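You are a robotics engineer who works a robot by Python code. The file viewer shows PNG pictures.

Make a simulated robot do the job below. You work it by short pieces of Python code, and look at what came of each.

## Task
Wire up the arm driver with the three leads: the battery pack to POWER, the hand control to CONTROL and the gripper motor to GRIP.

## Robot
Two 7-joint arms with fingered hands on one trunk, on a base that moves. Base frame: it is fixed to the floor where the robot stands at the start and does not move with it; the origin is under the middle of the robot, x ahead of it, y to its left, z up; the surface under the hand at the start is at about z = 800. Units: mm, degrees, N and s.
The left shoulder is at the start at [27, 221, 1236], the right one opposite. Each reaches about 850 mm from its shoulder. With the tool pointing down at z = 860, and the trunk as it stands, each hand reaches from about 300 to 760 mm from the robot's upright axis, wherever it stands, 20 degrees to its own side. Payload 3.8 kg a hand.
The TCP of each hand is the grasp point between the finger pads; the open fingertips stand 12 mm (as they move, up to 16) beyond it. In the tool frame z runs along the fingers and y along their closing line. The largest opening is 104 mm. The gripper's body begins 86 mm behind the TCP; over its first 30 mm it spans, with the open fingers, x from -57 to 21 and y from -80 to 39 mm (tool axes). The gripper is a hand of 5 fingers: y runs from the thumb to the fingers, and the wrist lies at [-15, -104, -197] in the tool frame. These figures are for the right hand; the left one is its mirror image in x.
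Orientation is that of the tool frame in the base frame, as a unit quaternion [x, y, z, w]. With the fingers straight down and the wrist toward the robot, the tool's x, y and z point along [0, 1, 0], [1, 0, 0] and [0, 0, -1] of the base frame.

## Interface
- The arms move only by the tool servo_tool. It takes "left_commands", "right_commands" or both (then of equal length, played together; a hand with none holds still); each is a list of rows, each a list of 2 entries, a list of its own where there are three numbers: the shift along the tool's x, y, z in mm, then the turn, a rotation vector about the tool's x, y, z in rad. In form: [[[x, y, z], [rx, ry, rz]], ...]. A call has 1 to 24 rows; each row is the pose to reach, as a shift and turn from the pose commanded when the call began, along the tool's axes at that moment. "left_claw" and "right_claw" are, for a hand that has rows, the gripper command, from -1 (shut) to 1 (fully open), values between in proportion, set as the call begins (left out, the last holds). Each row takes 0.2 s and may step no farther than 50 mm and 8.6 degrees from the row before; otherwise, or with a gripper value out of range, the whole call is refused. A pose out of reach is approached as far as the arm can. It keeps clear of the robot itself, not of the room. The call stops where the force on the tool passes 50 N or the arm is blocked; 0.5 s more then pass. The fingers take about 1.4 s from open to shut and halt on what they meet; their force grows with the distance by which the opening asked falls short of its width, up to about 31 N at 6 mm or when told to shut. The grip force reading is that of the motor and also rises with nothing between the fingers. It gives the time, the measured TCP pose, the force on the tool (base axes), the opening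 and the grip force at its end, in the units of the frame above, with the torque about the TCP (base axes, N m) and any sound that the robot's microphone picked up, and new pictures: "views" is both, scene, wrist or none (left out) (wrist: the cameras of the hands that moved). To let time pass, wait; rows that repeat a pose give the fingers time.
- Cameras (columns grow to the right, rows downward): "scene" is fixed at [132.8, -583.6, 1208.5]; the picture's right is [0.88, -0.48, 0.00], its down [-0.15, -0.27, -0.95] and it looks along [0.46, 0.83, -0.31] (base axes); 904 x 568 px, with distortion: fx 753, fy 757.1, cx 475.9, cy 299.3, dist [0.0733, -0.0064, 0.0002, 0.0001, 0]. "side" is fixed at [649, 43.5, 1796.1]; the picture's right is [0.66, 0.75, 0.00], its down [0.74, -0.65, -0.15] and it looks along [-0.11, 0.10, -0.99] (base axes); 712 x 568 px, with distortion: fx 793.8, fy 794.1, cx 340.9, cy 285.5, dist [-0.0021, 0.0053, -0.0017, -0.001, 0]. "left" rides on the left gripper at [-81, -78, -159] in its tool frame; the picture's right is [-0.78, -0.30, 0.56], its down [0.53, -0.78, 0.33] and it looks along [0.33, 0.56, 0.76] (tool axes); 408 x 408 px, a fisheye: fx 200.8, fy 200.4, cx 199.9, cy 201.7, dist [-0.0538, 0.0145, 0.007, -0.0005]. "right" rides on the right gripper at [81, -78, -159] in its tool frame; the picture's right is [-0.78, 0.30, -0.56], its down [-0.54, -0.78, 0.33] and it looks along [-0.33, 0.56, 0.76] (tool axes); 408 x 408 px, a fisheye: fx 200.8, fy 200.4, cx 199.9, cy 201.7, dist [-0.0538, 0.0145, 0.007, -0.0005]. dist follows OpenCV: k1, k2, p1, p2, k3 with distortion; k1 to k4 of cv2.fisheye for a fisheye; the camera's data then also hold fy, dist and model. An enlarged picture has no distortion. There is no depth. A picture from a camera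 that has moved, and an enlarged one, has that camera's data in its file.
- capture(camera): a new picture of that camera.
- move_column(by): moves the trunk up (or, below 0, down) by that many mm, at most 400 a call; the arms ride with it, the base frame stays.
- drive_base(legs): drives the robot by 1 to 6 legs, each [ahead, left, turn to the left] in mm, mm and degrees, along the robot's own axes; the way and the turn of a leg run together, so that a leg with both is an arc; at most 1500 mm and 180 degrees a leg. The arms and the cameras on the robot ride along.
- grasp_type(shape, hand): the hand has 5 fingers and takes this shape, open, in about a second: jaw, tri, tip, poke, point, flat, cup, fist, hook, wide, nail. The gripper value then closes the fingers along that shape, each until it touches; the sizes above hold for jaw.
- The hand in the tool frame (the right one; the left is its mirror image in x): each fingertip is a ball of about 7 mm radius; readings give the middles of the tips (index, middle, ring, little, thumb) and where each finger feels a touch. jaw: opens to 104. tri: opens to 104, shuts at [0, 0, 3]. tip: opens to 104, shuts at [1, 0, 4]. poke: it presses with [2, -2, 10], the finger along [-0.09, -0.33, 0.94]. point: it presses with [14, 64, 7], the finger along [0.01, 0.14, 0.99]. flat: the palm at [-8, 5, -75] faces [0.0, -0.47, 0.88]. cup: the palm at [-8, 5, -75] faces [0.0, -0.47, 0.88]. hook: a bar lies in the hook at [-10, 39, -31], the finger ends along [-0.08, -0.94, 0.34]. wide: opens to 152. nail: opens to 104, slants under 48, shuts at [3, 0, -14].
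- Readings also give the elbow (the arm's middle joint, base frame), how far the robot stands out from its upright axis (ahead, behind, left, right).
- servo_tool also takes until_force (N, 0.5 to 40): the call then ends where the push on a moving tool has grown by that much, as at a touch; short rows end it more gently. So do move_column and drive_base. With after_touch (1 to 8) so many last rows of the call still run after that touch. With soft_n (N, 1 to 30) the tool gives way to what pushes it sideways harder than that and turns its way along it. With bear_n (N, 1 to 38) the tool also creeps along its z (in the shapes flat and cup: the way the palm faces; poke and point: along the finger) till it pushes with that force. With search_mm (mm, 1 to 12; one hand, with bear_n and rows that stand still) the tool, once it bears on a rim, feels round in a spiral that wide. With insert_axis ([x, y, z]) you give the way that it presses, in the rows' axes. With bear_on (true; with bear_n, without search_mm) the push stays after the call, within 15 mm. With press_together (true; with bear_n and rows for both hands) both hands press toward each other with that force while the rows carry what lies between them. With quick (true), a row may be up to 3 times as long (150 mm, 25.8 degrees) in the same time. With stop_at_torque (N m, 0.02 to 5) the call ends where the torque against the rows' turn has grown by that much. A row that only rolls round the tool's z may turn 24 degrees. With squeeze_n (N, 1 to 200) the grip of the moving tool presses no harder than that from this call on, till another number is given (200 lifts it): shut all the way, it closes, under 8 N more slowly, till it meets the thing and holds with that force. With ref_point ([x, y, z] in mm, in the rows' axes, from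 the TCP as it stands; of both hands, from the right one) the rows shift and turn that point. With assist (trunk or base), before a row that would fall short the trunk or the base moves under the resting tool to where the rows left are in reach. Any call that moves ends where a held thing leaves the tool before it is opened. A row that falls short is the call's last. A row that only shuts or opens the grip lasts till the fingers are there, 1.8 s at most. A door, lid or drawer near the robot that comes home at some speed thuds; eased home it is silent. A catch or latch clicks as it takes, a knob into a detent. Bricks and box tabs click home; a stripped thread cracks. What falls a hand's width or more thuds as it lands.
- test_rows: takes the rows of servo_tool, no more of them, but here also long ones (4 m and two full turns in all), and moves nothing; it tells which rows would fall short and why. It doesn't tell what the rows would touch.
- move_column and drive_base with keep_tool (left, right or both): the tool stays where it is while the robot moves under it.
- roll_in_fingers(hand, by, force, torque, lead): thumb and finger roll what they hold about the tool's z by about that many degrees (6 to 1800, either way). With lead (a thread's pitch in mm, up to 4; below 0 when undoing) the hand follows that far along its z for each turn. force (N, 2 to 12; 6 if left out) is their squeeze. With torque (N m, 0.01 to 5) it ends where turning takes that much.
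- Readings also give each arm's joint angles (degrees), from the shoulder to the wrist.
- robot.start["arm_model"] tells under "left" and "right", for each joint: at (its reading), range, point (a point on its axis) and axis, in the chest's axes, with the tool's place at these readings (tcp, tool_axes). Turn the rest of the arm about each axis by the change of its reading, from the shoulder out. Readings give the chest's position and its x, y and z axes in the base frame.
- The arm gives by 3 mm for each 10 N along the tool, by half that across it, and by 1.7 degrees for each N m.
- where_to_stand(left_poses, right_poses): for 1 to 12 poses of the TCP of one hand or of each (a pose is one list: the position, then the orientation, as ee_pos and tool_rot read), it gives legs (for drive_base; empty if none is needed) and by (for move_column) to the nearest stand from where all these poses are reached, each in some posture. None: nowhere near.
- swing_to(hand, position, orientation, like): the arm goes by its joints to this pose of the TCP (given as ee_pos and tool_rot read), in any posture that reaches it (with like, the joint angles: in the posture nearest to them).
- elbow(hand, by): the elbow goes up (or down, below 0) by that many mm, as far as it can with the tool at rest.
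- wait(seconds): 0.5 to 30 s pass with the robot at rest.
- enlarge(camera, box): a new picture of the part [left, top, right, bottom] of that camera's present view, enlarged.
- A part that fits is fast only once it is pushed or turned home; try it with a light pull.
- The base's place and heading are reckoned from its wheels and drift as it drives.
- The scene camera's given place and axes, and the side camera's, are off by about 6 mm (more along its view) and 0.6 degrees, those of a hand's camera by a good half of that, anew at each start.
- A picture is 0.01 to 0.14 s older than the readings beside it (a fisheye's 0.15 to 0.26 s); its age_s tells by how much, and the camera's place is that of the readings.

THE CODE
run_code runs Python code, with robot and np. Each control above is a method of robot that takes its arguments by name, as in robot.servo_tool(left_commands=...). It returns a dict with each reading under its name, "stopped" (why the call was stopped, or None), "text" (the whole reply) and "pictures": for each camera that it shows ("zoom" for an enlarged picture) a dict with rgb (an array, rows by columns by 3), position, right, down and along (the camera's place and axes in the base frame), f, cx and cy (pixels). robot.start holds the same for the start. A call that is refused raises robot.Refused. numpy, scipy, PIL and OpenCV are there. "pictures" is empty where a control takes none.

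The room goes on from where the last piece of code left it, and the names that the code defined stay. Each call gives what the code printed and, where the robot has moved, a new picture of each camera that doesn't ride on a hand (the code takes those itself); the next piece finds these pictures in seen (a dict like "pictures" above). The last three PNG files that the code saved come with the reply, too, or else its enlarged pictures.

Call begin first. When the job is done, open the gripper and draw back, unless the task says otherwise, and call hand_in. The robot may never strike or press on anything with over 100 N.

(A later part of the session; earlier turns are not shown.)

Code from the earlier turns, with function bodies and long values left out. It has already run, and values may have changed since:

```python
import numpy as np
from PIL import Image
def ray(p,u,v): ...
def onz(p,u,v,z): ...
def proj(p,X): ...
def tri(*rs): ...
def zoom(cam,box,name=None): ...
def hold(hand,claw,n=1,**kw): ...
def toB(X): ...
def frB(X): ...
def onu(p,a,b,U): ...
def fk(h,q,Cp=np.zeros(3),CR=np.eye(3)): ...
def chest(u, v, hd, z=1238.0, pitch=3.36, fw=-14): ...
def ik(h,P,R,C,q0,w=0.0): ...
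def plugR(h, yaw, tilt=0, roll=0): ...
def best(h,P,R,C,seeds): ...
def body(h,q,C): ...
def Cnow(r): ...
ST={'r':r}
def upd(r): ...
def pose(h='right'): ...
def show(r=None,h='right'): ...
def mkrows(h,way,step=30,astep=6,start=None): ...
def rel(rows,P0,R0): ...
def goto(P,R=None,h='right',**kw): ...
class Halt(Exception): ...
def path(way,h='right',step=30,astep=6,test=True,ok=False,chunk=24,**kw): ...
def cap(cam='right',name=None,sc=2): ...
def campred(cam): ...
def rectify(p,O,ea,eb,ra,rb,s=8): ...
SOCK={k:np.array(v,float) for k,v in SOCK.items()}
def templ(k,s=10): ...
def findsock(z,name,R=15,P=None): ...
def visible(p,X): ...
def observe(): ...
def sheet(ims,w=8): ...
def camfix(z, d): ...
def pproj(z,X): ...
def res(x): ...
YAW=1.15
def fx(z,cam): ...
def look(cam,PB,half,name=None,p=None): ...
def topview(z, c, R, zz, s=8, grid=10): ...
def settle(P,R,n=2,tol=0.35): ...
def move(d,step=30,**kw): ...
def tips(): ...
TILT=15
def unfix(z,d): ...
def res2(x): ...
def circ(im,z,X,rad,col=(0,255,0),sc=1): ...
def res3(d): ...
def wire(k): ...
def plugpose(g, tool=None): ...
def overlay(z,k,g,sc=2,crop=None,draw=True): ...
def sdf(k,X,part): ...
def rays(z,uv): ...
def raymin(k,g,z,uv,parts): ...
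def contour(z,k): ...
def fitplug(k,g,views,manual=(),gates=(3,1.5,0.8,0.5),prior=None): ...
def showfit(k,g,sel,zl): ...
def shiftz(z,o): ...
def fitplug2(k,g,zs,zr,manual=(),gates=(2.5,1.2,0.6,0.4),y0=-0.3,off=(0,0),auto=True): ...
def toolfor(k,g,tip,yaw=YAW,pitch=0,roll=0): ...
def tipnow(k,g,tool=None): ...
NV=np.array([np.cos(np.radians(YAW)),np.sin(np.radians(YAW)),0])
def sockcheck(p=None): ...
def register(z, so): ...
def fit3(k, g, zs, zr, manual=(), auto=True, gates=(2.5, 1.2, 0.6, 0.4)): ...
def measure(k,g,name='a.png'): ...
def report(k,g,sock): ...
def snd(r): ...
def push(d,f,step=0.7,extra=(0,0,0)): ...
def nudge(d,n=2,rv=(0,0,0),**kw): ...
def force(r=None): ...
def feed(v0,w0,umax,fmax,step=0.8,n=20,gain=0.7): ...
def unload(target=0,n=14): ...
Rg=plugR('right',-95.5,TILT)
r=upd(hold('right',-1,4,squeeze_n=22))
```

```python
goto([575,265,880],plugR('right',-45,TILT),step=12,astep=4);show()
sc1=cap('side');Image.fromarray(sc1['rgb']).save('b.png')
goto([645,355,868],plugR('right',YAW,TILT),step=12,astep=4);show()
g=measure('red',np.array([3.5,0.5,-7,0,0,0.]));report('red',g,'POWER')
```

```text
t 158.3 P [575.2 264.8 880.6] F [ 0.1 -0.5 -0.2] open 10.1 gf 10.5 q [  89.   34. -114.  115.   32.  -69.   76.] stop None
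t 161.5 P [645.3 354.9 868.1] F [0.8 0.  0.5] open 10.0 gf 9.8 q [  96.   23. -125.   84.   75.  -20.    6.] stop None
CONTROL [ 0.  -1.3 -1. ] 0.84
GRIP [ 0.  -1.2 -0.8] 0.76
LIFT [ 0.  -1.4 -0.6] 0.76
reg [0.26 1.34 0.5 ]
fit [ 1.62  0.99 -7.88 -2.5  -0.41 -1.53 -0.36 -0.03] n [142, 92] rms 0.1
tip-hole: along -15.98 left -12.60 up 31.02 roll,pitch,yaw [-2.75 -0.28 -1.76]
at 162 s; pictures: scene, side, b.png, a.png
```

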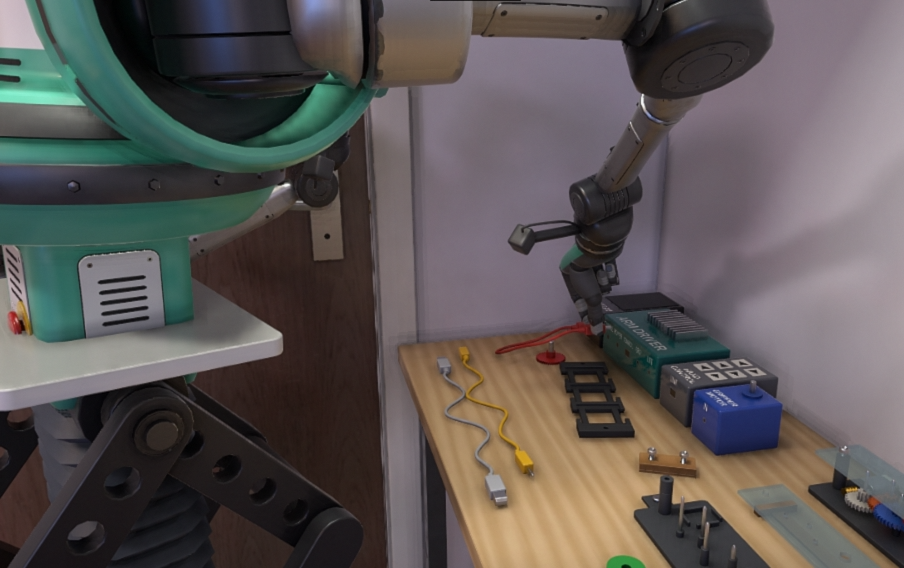

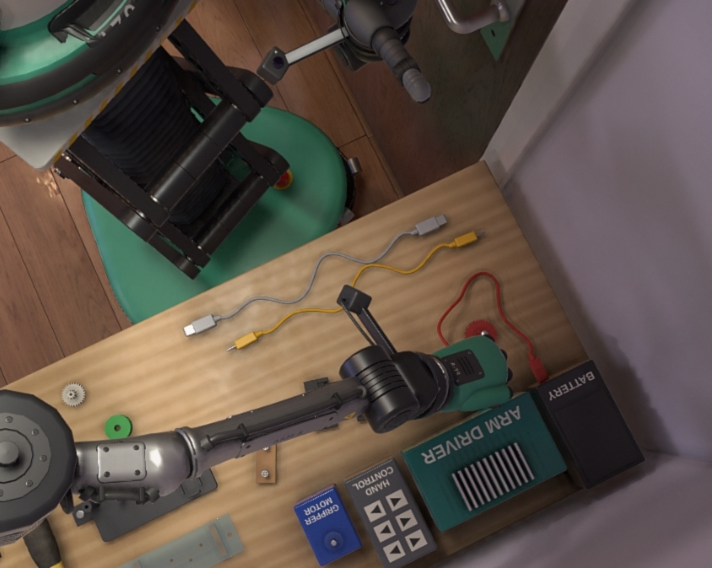

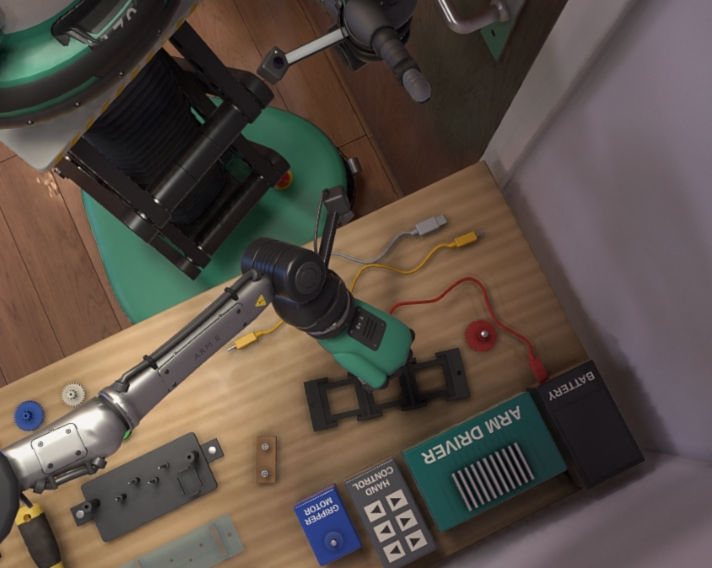

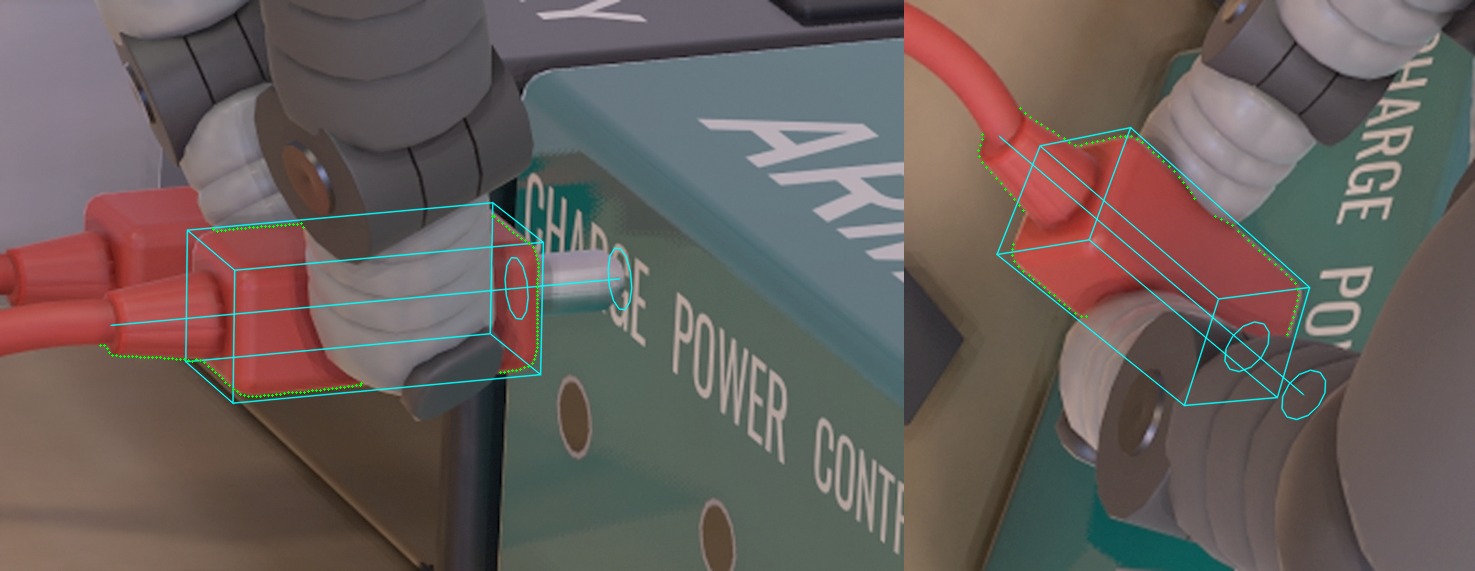

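```python
def err(k,g,sock):
    t,a=tipnow(k,g);d=t-SOCK[sock];return np.array([d@NV,d@np.cross([0,0,1],NV),d[2]]),a-[0,0,YAW]
def trim(k,g,sock,gap=2.0,n=4,meas=None,rollfix=False):
    meas=meas or measure
    for i in range(n):
        g=meas(k,g);report(k,g,sock);e,a=err(k,g,sock)
        if np.hypot(e[1],e[2])<0.55 and abs(e[0]+gap)<1.3 and abs(a[2])<2.5 and abs(a[1])<2: break
        if i==n-1: break
        rv=np.array([-a[0] if rollfix and abs(a[0])>1 else 0,-a[1] if abs(a[1])>1.2 else 0,-a[2]*0.8 if abs(a[2])>1.5 else 0])
        arm=tipnow(k,g)[0]-pose()[0]
        d=np.array([-gap-e[0],-e[1],-e[2]])*0.85-np.cross(np.radians(rv),arm)
        nudge(d,3,rv)
    return g
P,R=toolfor('red',g,SOCK['POWER']-4*NV,roll=-2.5)
goto(P-[7,0,0],R,step=8);goto(P,R,step=3);show()
g=trim('red',g,'POWER');show()
```

```text
t 164.6 P [656.5 367.  836.8] F [-0.5 -0.   0. ] open 9.9 gf 9.5 q [  90.   20. -123.   74.   87.  -18.  -10.] stop None
CONTROL [ 0.  -1.5  2. ] 0.74
GRIP [ 0.  -1.   2.1] 0.72
LIFT [ 0.  -0.9  2.3] 0.73
reg [-1.2   0.95 -0.92]
fit [ 0.46  0.26 -6.65 -2.16  1.05 -2.47 -0.13 -0.33] n [166, 94] rms 0.1
tip-hole: along -6.19 left -1.11 up -0.30 roll,pitch,yaw [-2.38  1.8  -1.05]
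CONTROL [ 0.  -0.8  0.9] 0.8
GRIP [ 0.  -0.5  0.8] 0.74
LIFT [ 0.  -0.6  1.1] 0.76
reg [-0.42  0.57 -0.52]
fit [ 1.36  1.51 -6.24 -2.03  1.   -2.73  0.02 -0.43] n [166, 94] rms 0.1
tip-hole: along -2.86 left 0.46 up 0.12 roll,pitch,yaw [-2.1   0.13 -1.33]
t 166.2 P [658.8 367.3 836. ] F [ 0.3 -0.2 -0.5] open 10.0 gf 10.0 q [  91.   20. -123.   75.   82.  -18.   -5.] stop None
at 166 s; pictures: scene, side, a.png
```

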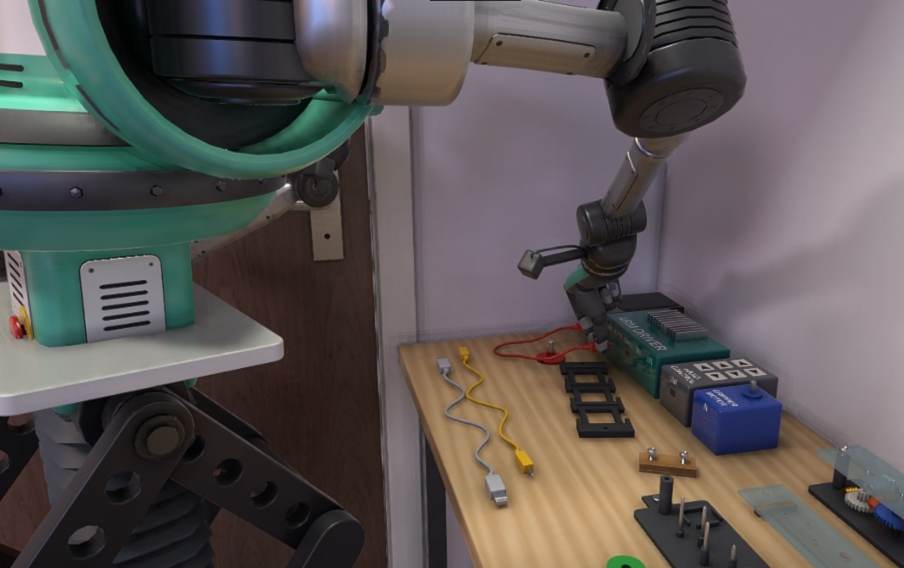

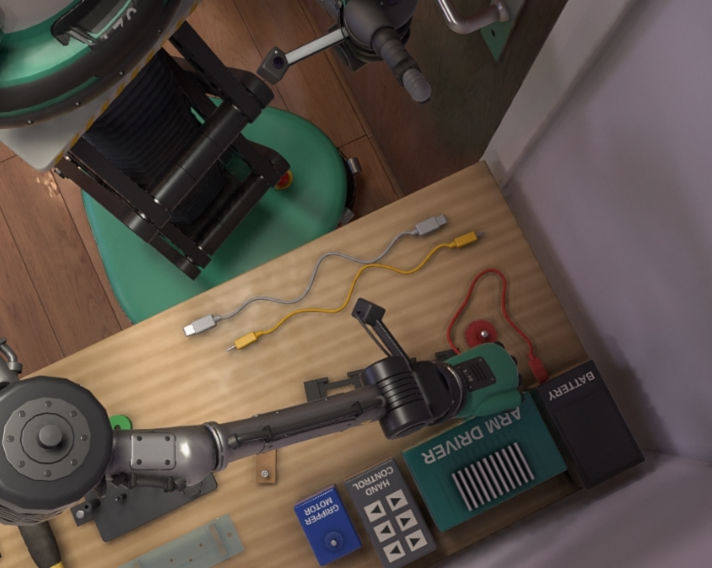

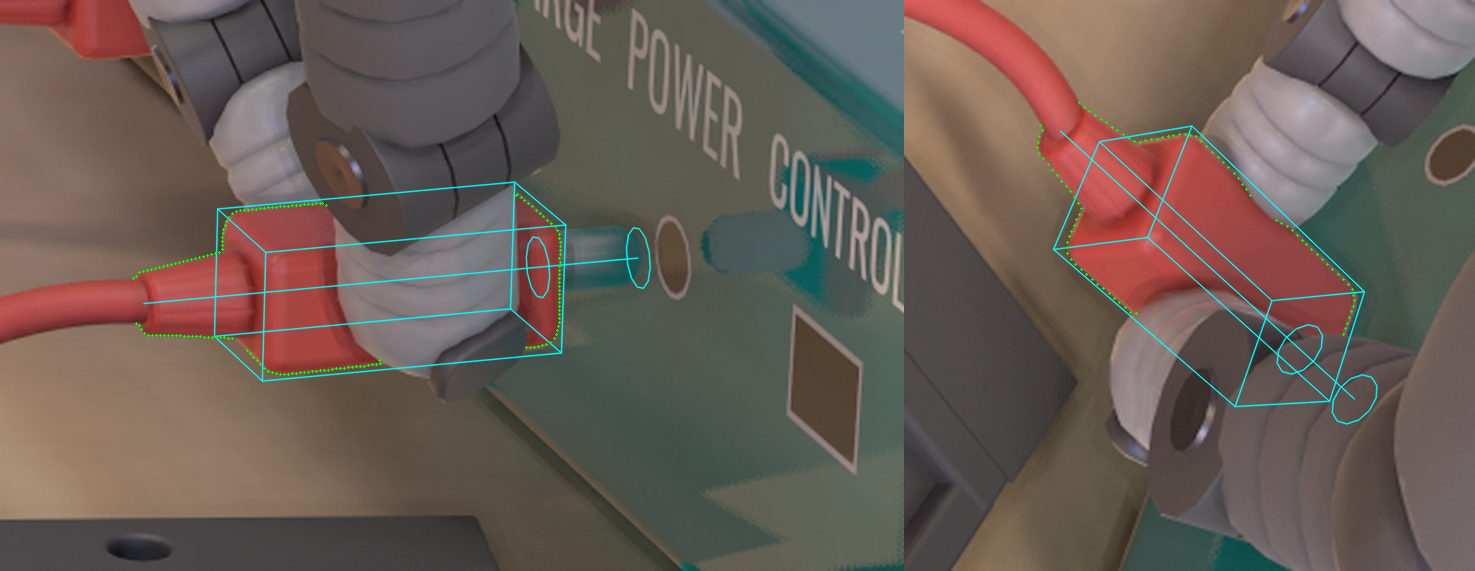

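```python
def feed(v0,w0,umax,fmax,step=1.0,n=20,gain=0.6):
    for i in range(n):
        P,R=pose();F=force()
        lat=np.array([0,v0-P[1],w0-P[2]])
        if P[0]>=umax or -F[0]>fmax: break
        fw=step if np.linalg.norm(lat)<1.5 else 0.3*step
        ff=np.array([0,-0.3*fw if -F[0]>2 else 0,0])
        r=nudge(NV*fw+ff+np.clip(lat*gain,-1.5,1.5),3)
        print(pose()[0].round(1),force().round(1),r['right_grasp_force'])
        if r['stopped']: break
feed(366.8,835.9,665,6,n=10)
g=measure('red',g);report('red',g,'POWER');show()
```

```text
[660.7 367.9 836.6] [-0.1 -0.4 -0.2] 10.1
[662.  367.9 836.4] [-0.2 -0.1 -0.2] 9.9
[662.3 366.2 835.8] [-0.3  0.3 -0.5] 9.9
[663.1 367.3 836.9] [-0.8  0.2 -0.4] 10.5
[664.1 368.6 834.9] [-1.2 -0.   0.1] 10.2
[664.7 367.4 836.3] [-1.5  0.2  0.1] 10.0
[664.6 366.8 835.4] [-2.6  0.4 -0.1] 22.1
[665.1 367.  835.3] [-3.6  0.4 -0.1] 21.6
CONTROL [ 0.  -1.6  1.3] 0.75
GRIP [ 0.  -1.2  1.4] 0.72
LIFT [ 0.  -1.1  1.6] 0.74
reg [-0.93  1.14 -0.5 ]
fit [ 0.48  0.49 -6.05 -4.04  0.7   0.24 -0.17 -0.32] n [168, 91] rms 0.1
tip-hole: along 2.64 left 0.08 up -0.28 roll,pitch,yaw [-4.17 -0.17  1.75]
t 172.6 P [665.1 366.9 835.3] F [-3.5  1.4  0.6] open 8.9 gf 22.1 q [  90.   20. -122.   74.   85.  -18.  -10.] stop None
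at 173 s; pictures: scene, side, a.png
```

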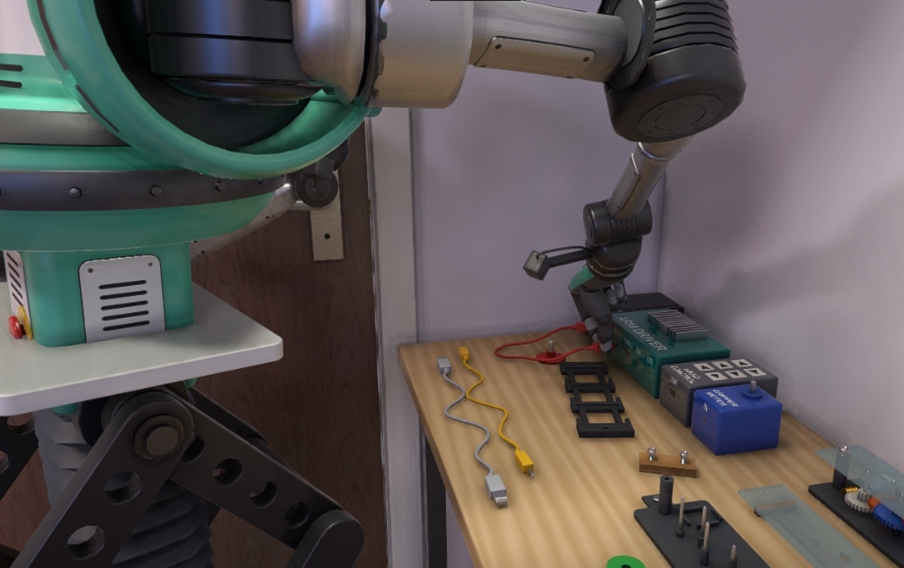

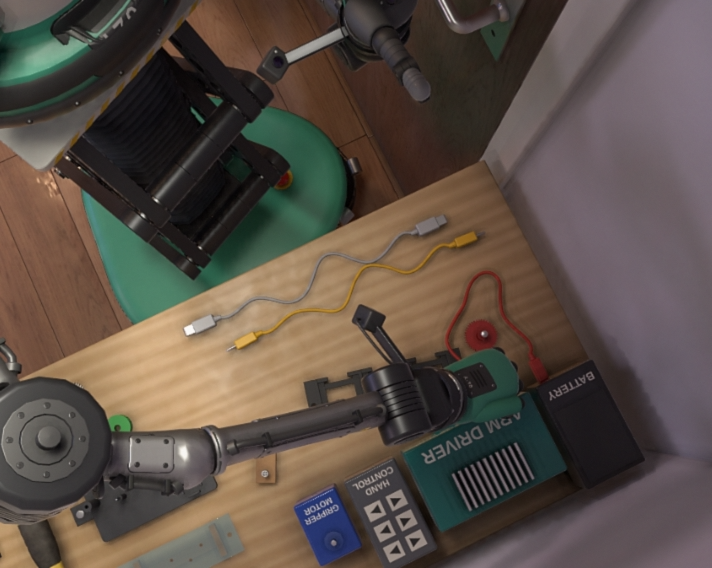

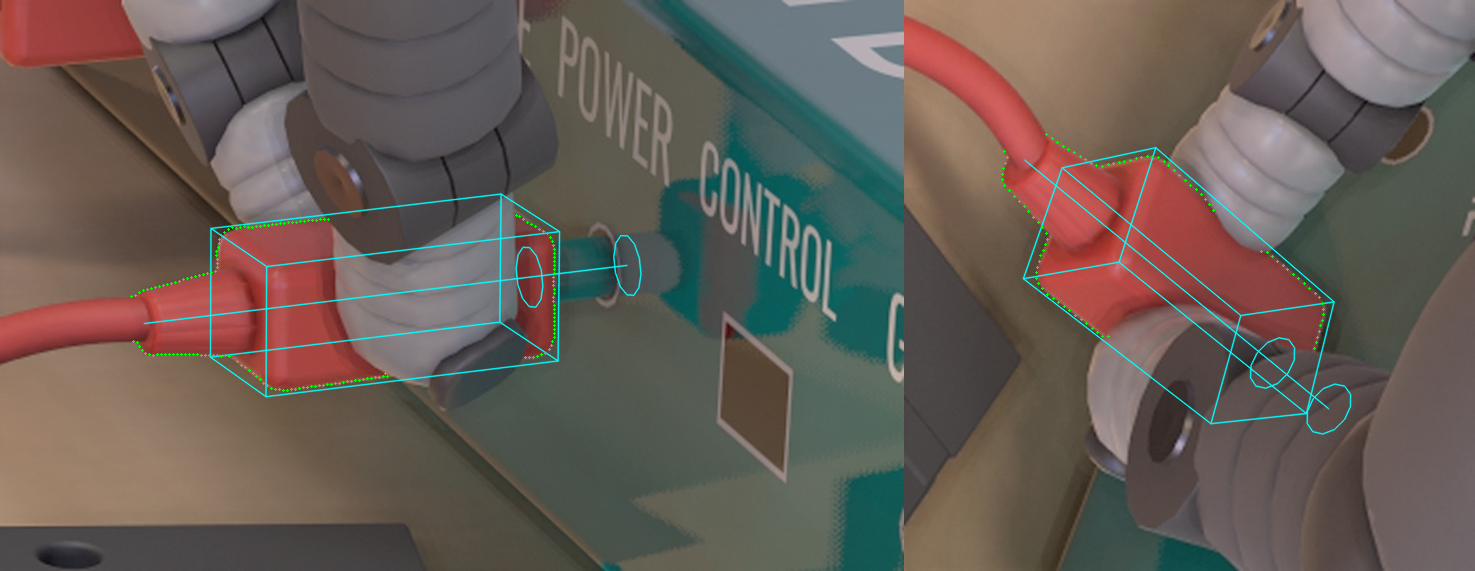

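```python
feed(367.3,835.6,676,13,step=1.2,n=22)
g=measure('red',g);report('red',g,'POWER');show();print(ST['r'].get('right_touch'))
```

```text
[665.8 367.4 836. ] [-3.9  1.3  0. ] 21.7
[666.1 367.4 835.6] [-4.7  1.2  0.2] 21.9
[666.1 366.8 835.1] [-5.6  1.6  0.7] 22.3
[667.3 366.  836.1] [-5.9  2.   0.2] 21.8
[667.1 365.9 836. ] [-7.4  1.8  0.5] 21.9
[668.9 366.  835.3] [-8.9  1.1  0.9] 21.7
[668.9 366.1 835.3] [-9.   1.2  1.2] 22.0
[670.1 368.3 836.4] [-10.4  -0.3   0.9] 22.5
>> heard: snap
[673.4 367.9 836.7] [-8.3  0.5  0.9] 21.9
[673.6 366.5 835.1] [-8.8  1.4  1.5] 22.3
[673.9 366.8 835.1] [-10.6   1.3   2.1] 21.9
[674.4 367.  836. ] [-11.5   0.9   0.9] 21.9
[674.6 367.1 835.9] [-13.7   1.2   2.5] 22.1
CONTROL [ 0.  -0.6  0.8] 0.73
GRIP [0.  0.  0.9] 0.72
LIFT [0.  0.1 1.2] 0.75
reg [-0.96  0.    0.06]
fit [-2.04  0.56 -6.03 -3.85  1.84 -1.23  0.02 -0.35] n [164, 91] rms 0.1
tip-hole: along 9.62 left -0.29 up -0.21 roll,pitch,yaw [-4.05  1.09  0.85]
t 182.4 P [674.6 367.1 835.9] F [-13.9   0.8   2.3] open 9.3 gf 21.7 q [  88.   20. -120.   71.   91.  -19.  -18.] stop None
[[0.2, 7.6, 3.0], None, None, None, [1.8, -6.2, 2.5]]
at 182 s; pictures: scene, side, a.png
```

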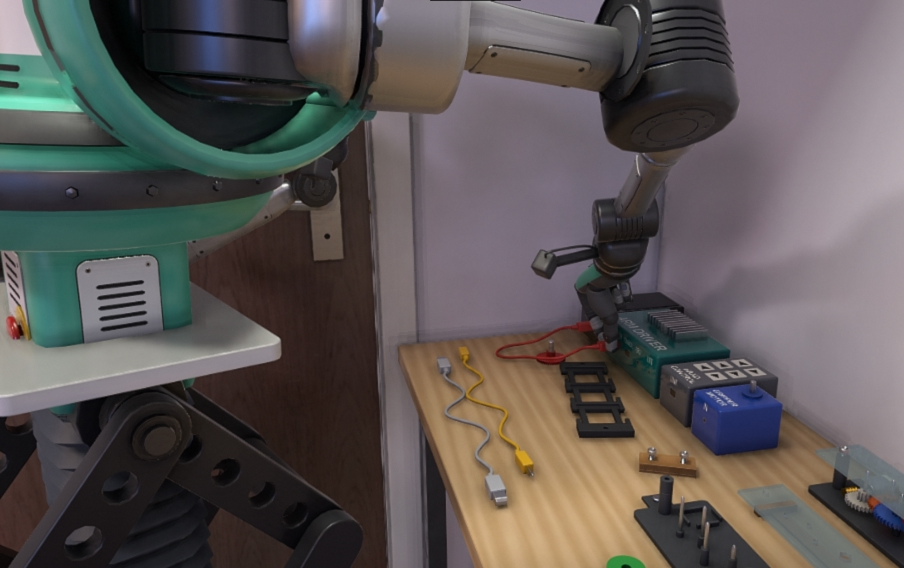

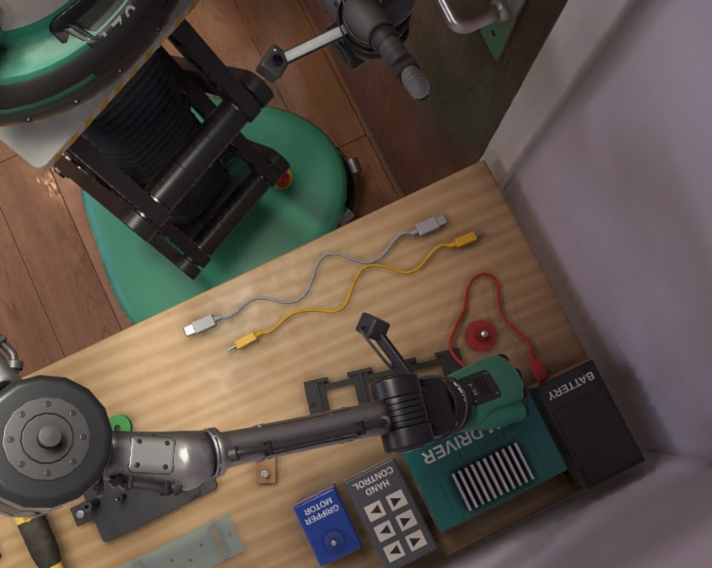

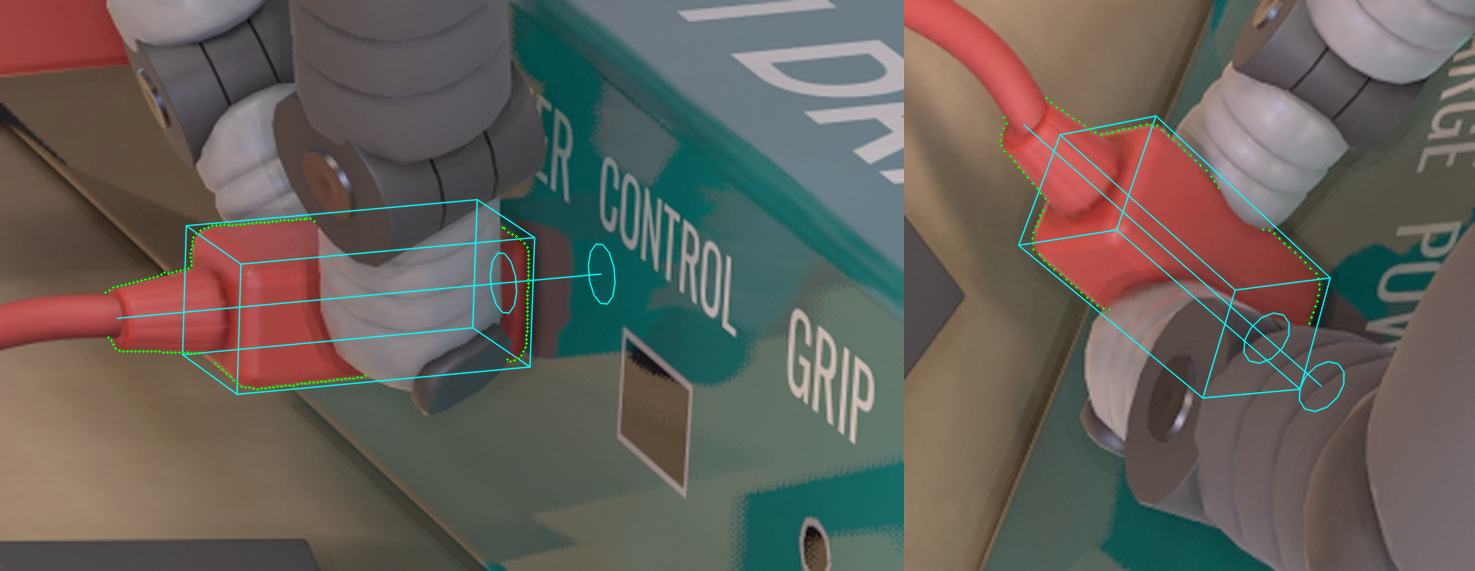

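```python
unload(-0.5)
r=upd(hold('right',-0.62,4));show()
move([-6,0,40],step=8);show()
z=look('scene',SOCK['POWER']+[-20,20,0],45,'b.png')
```

```text
[674.4 367.1 836. ] [-11.3   0.9   0.9]
[674.  367.3 836. ] [-9.1 -0.2  1.1]
[674.1 367.2 836.6] [-5.8 -1.   0.8]
[673.6 367.3 836.5] [-3.  -1.7  0.7]
[673.5 367.4 836.7] [-1.6 -1.6 -0.5]
[673.5 367.4 836.7] [-2.4 -2.1 -0.7]
[671.9 367.2 836.1] [ 0.  -1.1  0.3]
[671.7 367.2 836. ] [ 1.6 -1.6  1. ]
[671.9 367.  836.3] [ 0.4 -1.  -0.6]
[672.1 366.9 836.2] [-0.4  0.7  0.6]
t 192.8 P [673.1 367.1 836.3] F [-0.3  0.3  0.5] open 21.6 gf 0.1 q [  89.   20. -121.   72.   87.  -19.  -13.] stop None
t 194.3 P [666.3 368.2 876.5] F [-0.1 -0.1 -0.4] open 21.6 gf 0.1 q [  95.   22. -121.   78.   86.  -21.   -9.] stop None
at 194 s; pictures: scene, side, b.png
```

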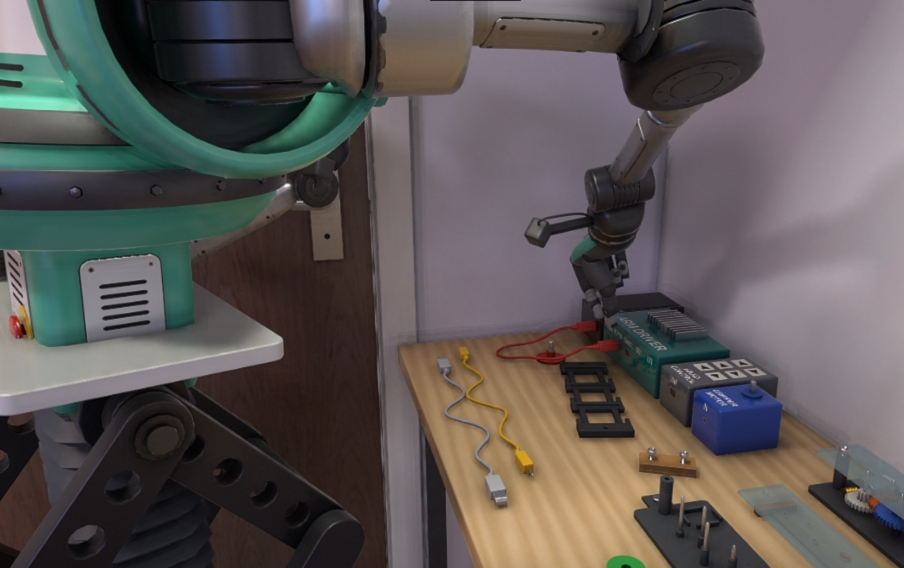

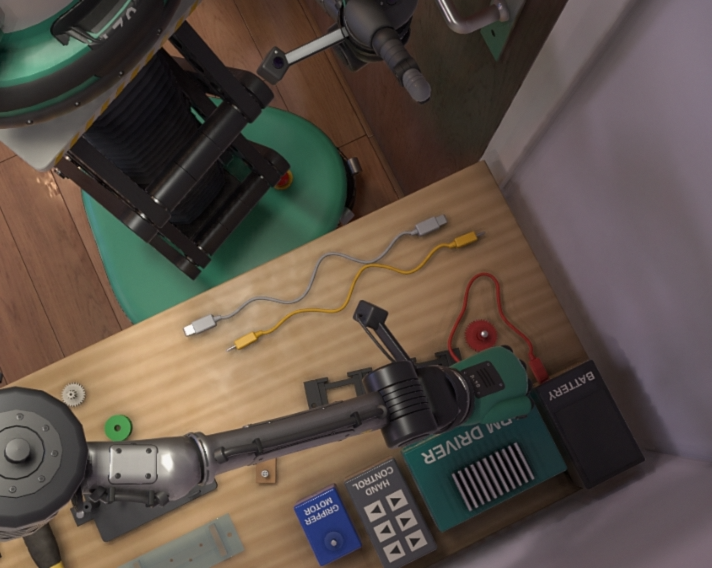

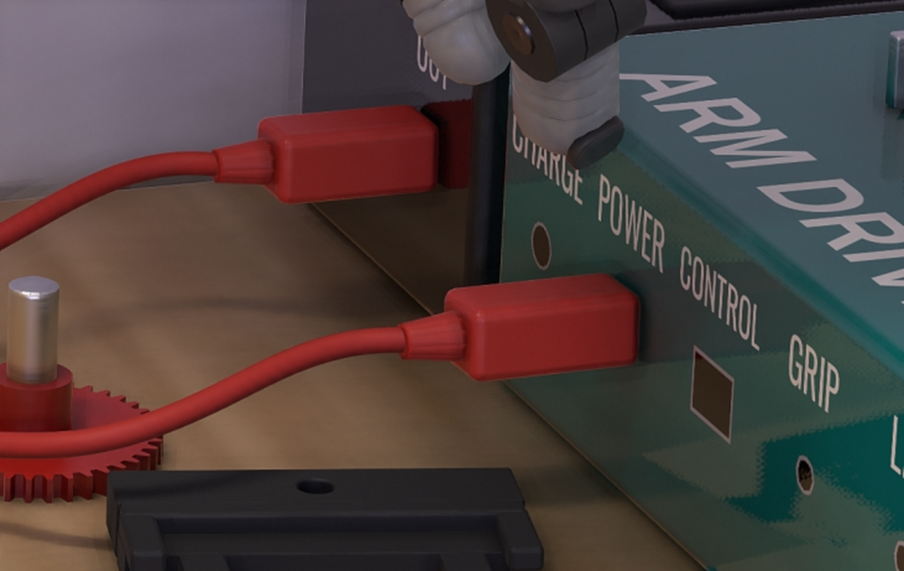

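```python
path([([600,370,900],plugR('right',20,TILT)),([470,425,865],plugR('right',85,TILT))],chunk=12,right_claw=-0.52);show();print(toB(ST['r']['right_elbow']))
upd(robot.wait(seconds=0.5))
p=cap('right','b.png')
z=look('right',[450,405,806],40,None,p);zg=z
Image.fromarray(np.concatenate([topview(z,[450,405],35,812,10),topview(z,[450,405],35,801.8,10)],1)).save('a.png')
zgs=look('scene',[450,405,806],25,'c.png')
```

```text
t 198.0 P [469.3 423.7 865.5] F [ 1.  -0.   0.9] open 26.9 gf 0.0 q [  76.    5.  -96.   60.  120.  -67. -110.] stop None
[ 511.25   66.82 1149.3 ]
at 198 s; pictures: scene, side, b.png, a.png, c.png
```

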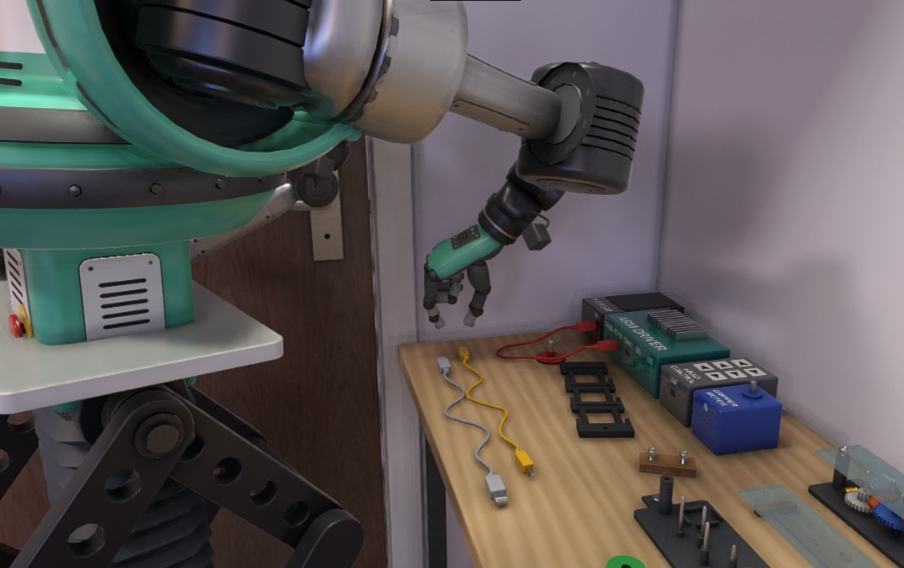

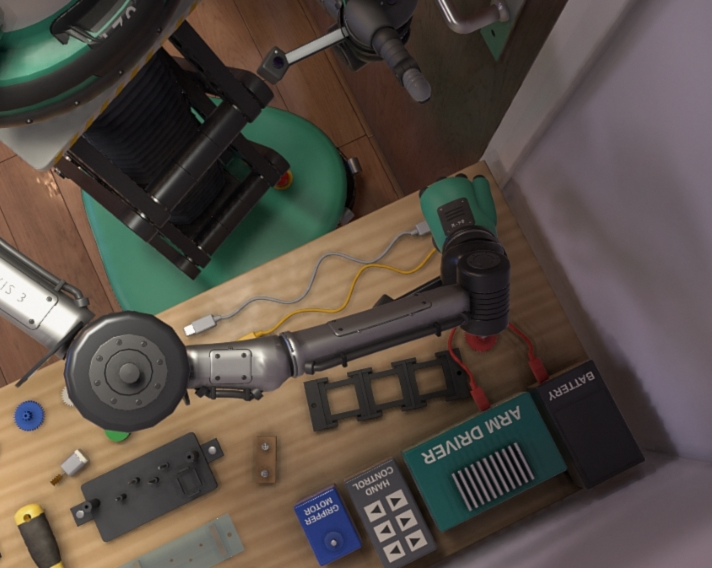

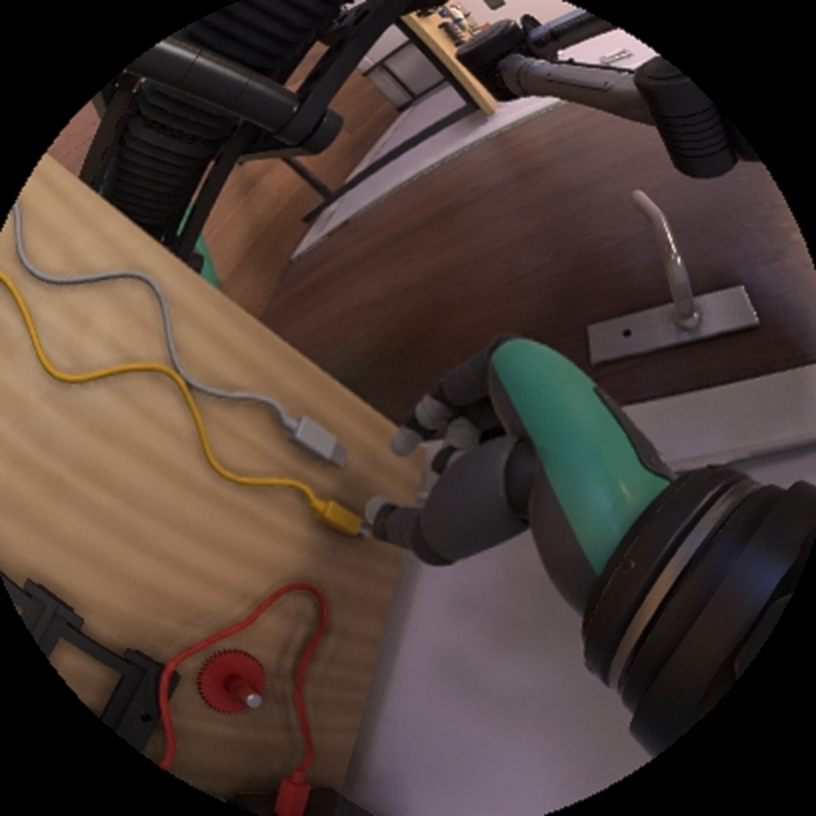

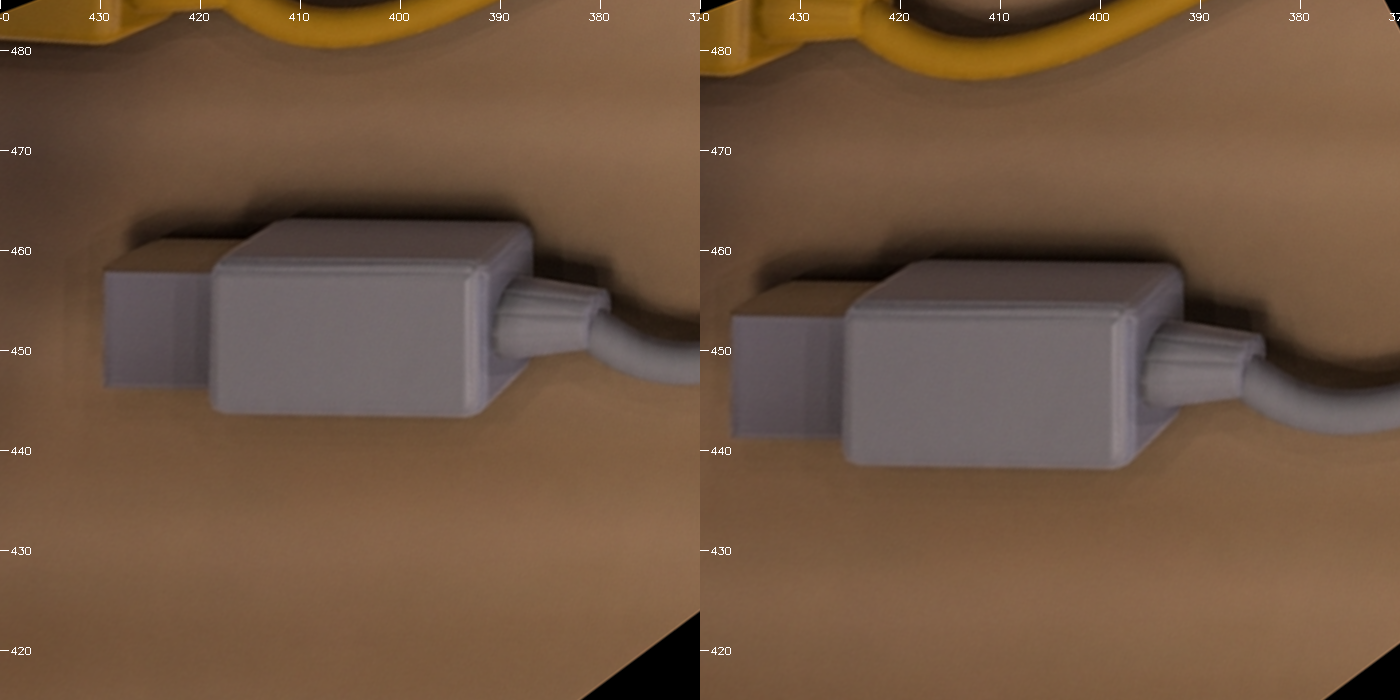

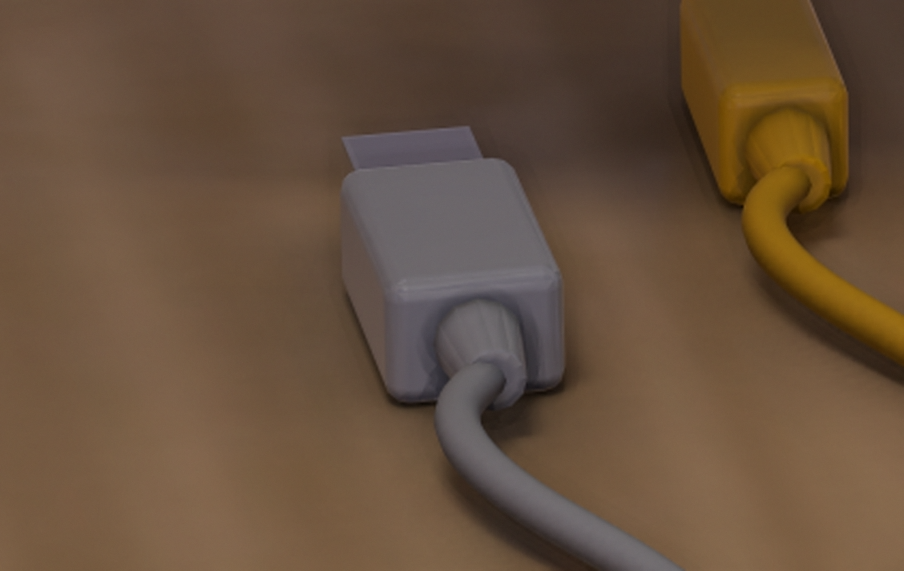

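```python
Rg=plugR('right',89.2,TILT)
goto([450.7,400.5,835],Rg);show()
r=goto([450.7,400.5,819],Rg,step=3,until_force=3,ok=True);show();print(tips())
z=look('scene',[451,402,812],40,'a.png')
z=look('right',[451,402,808],35,'b.png')
```

```text
t 199.4 P [452.1 400.6 834.4] F [-0.2  0.8 -0.4] open 26.9 gf 0.0 q [  74.    7.  -99.   64.  119.  -65. -113.] stop None
t 201.0 P [450.1 400.8 818.1] F [-0.4 -0.6  0.1] open 26.9 gf 0.0 q [  72.    6.  -99.   63.  118.  -65. -114.] stop None
[[429.72 402.13 813.92]
 [470.01 401.02 816.46]]
at 201 s; pictures: scene, side, a.png, b.png
```

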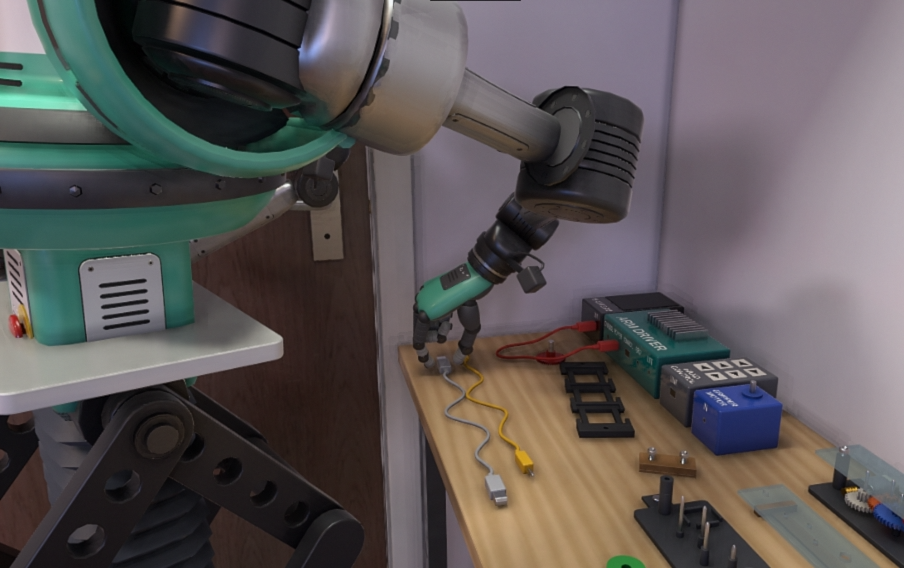

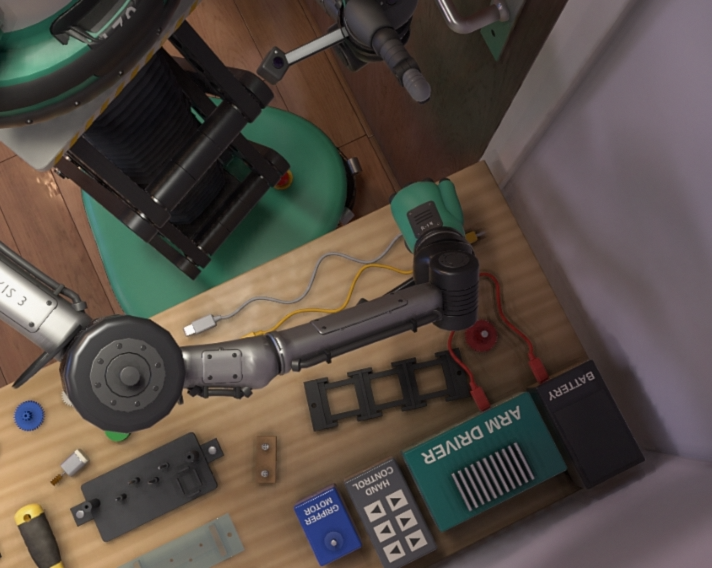

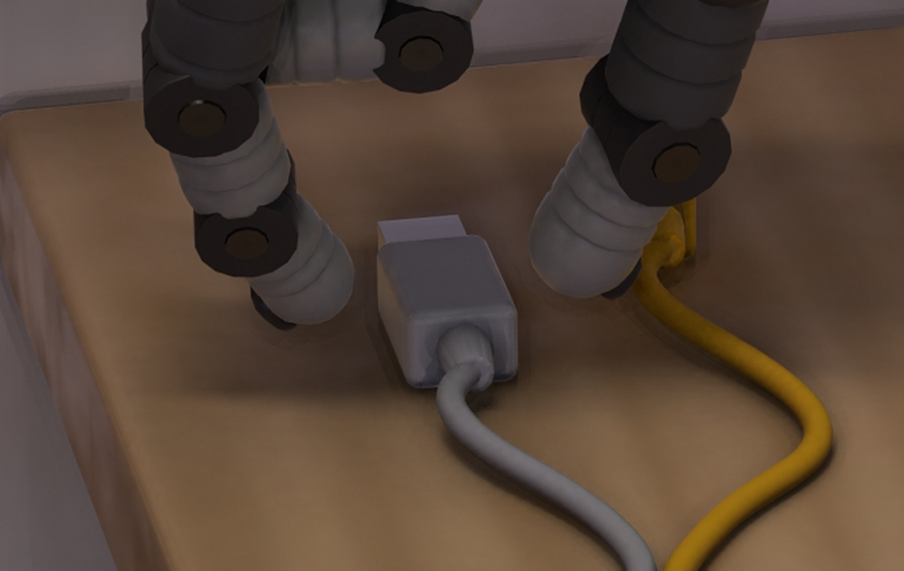

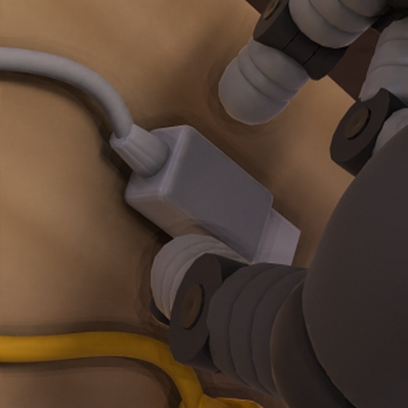

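```python
r=move([0.8,-0.5,-5.6],step=1.5,until_force=2.5,ok=True);show()
r=upd(hold('right',-1,4,squeeze_n=22));show();print(r['right_fingertips'],r.get('right_touch'));Pg=pose()
move([0,0,10],step=3);move([3,0,40],step=8);show();print(ST['r']['right_fingertips'],ST['r'].get('right_touch'))
z=look('scene',pose()[0],40,'a.png')
z=look('right',pose()[0],35,'b.png')
```

```text
t 202.0 P [451.6 399.4 812.2] F [0.6 0.2 0.2] open 26.9 gf 0.0 q [  72.    6.  -99.   61.  118.  -65. -115.] stop None
t 204.0 P [451.4 399.6 812.6] F [0.  0.  0.1] open 12.9 gf 22.1 q [  72.    6.  -99.   62.  118.  -65. -115.] stop None
[[1.5, 11.8, 3.7], [-8.4, -2.9, -56.3], [-24.9, -6.0, -63.9], [-36.4, -7.1, -68.5], [-0.5, -13.4, 1.6]] [[1.8, 8.2, 2.5], None, None, None, [-0.3, -6.8, 2.9]]
t 206.7 P [455.  399.4 862.8] F [-0.7  0.2 -1.2] open 11.8 gf 21.4 q [  76.    9.  -98.   68.  120.  -67. -111.] stop None
[[1.5, 11.8, 3.7], [-8.0, -2.4, -58.4], [-24.5, -4.2, -66.2], [-36.6, -5.9, -70.9], [1.1, -13.2, 1.8]] [[2.7, 7.3, 3.0], None, None, None, [1.4, -8.4, 2.2]]
at 207 s; pictures: scene, side, a.png, b.png
```

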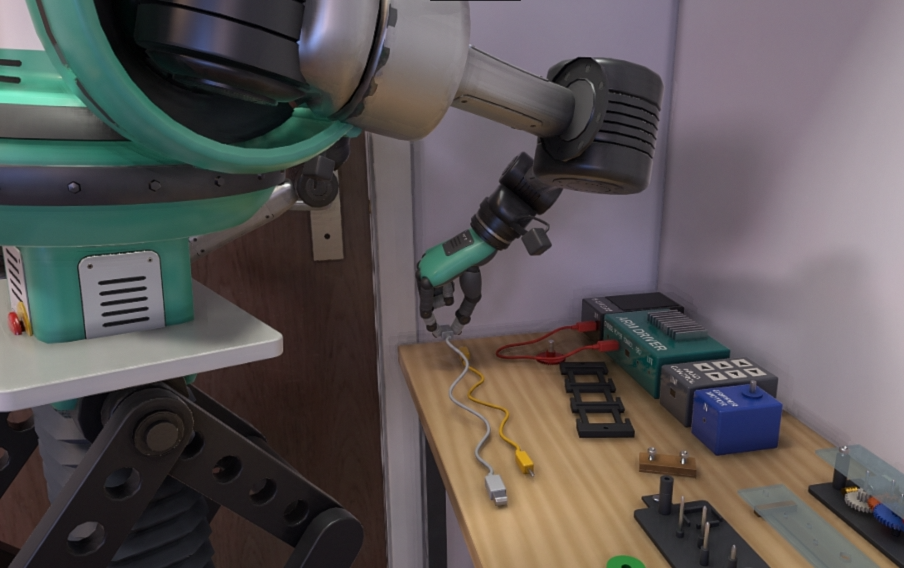

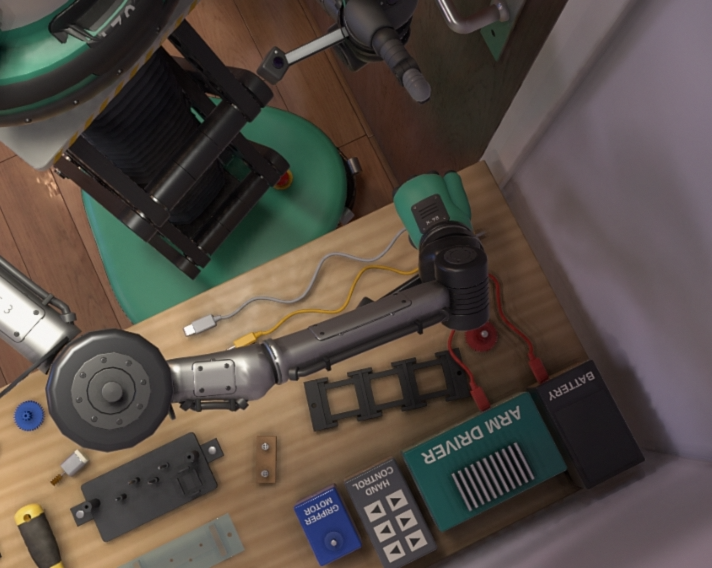

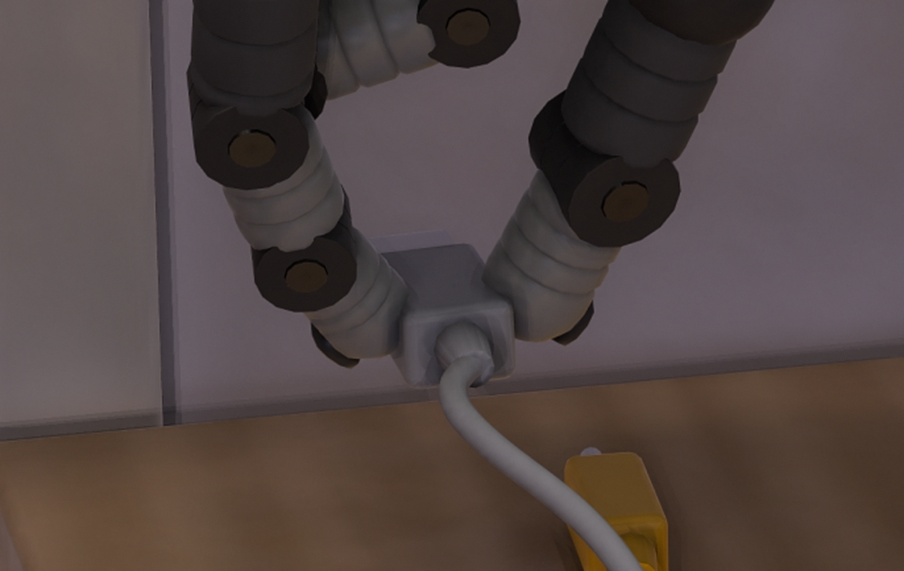

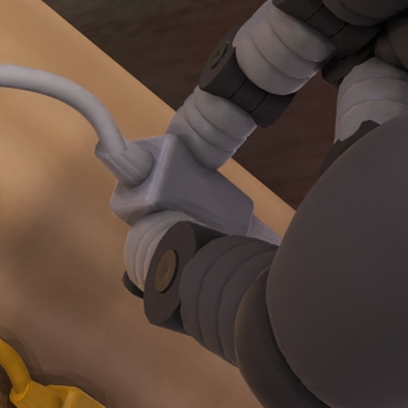

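```python
r=upd(robot.grasp_type(shape='fist',hand='left'));show(r,'left');print(toB(r['left_elbow']))
goto([470,435,930],plugR('right',75,TILT),step=10,astep=3);show();print(toB(ST['r']['left_elbow']))
```

```text
t 208.3 P [ 384.   366.3 1270.1] F [ 0.2 -0.4  0.5] open 0.1 gf 0.0 q [-17.   9. -14. 136.  -1.  51.  12.] stop None
[-14.39 340.69 961.6 ]
t 210.3 P [468.8 434.5 930.8] F [-0.3 -1.1 -0.2] open 11.8 gf 21.7 q [ 84.   9. -96.  72. 120. -62. -93.] stop None
[-10.84 343.57 954.1 ]
at 210 s; pictures: scene, side
```

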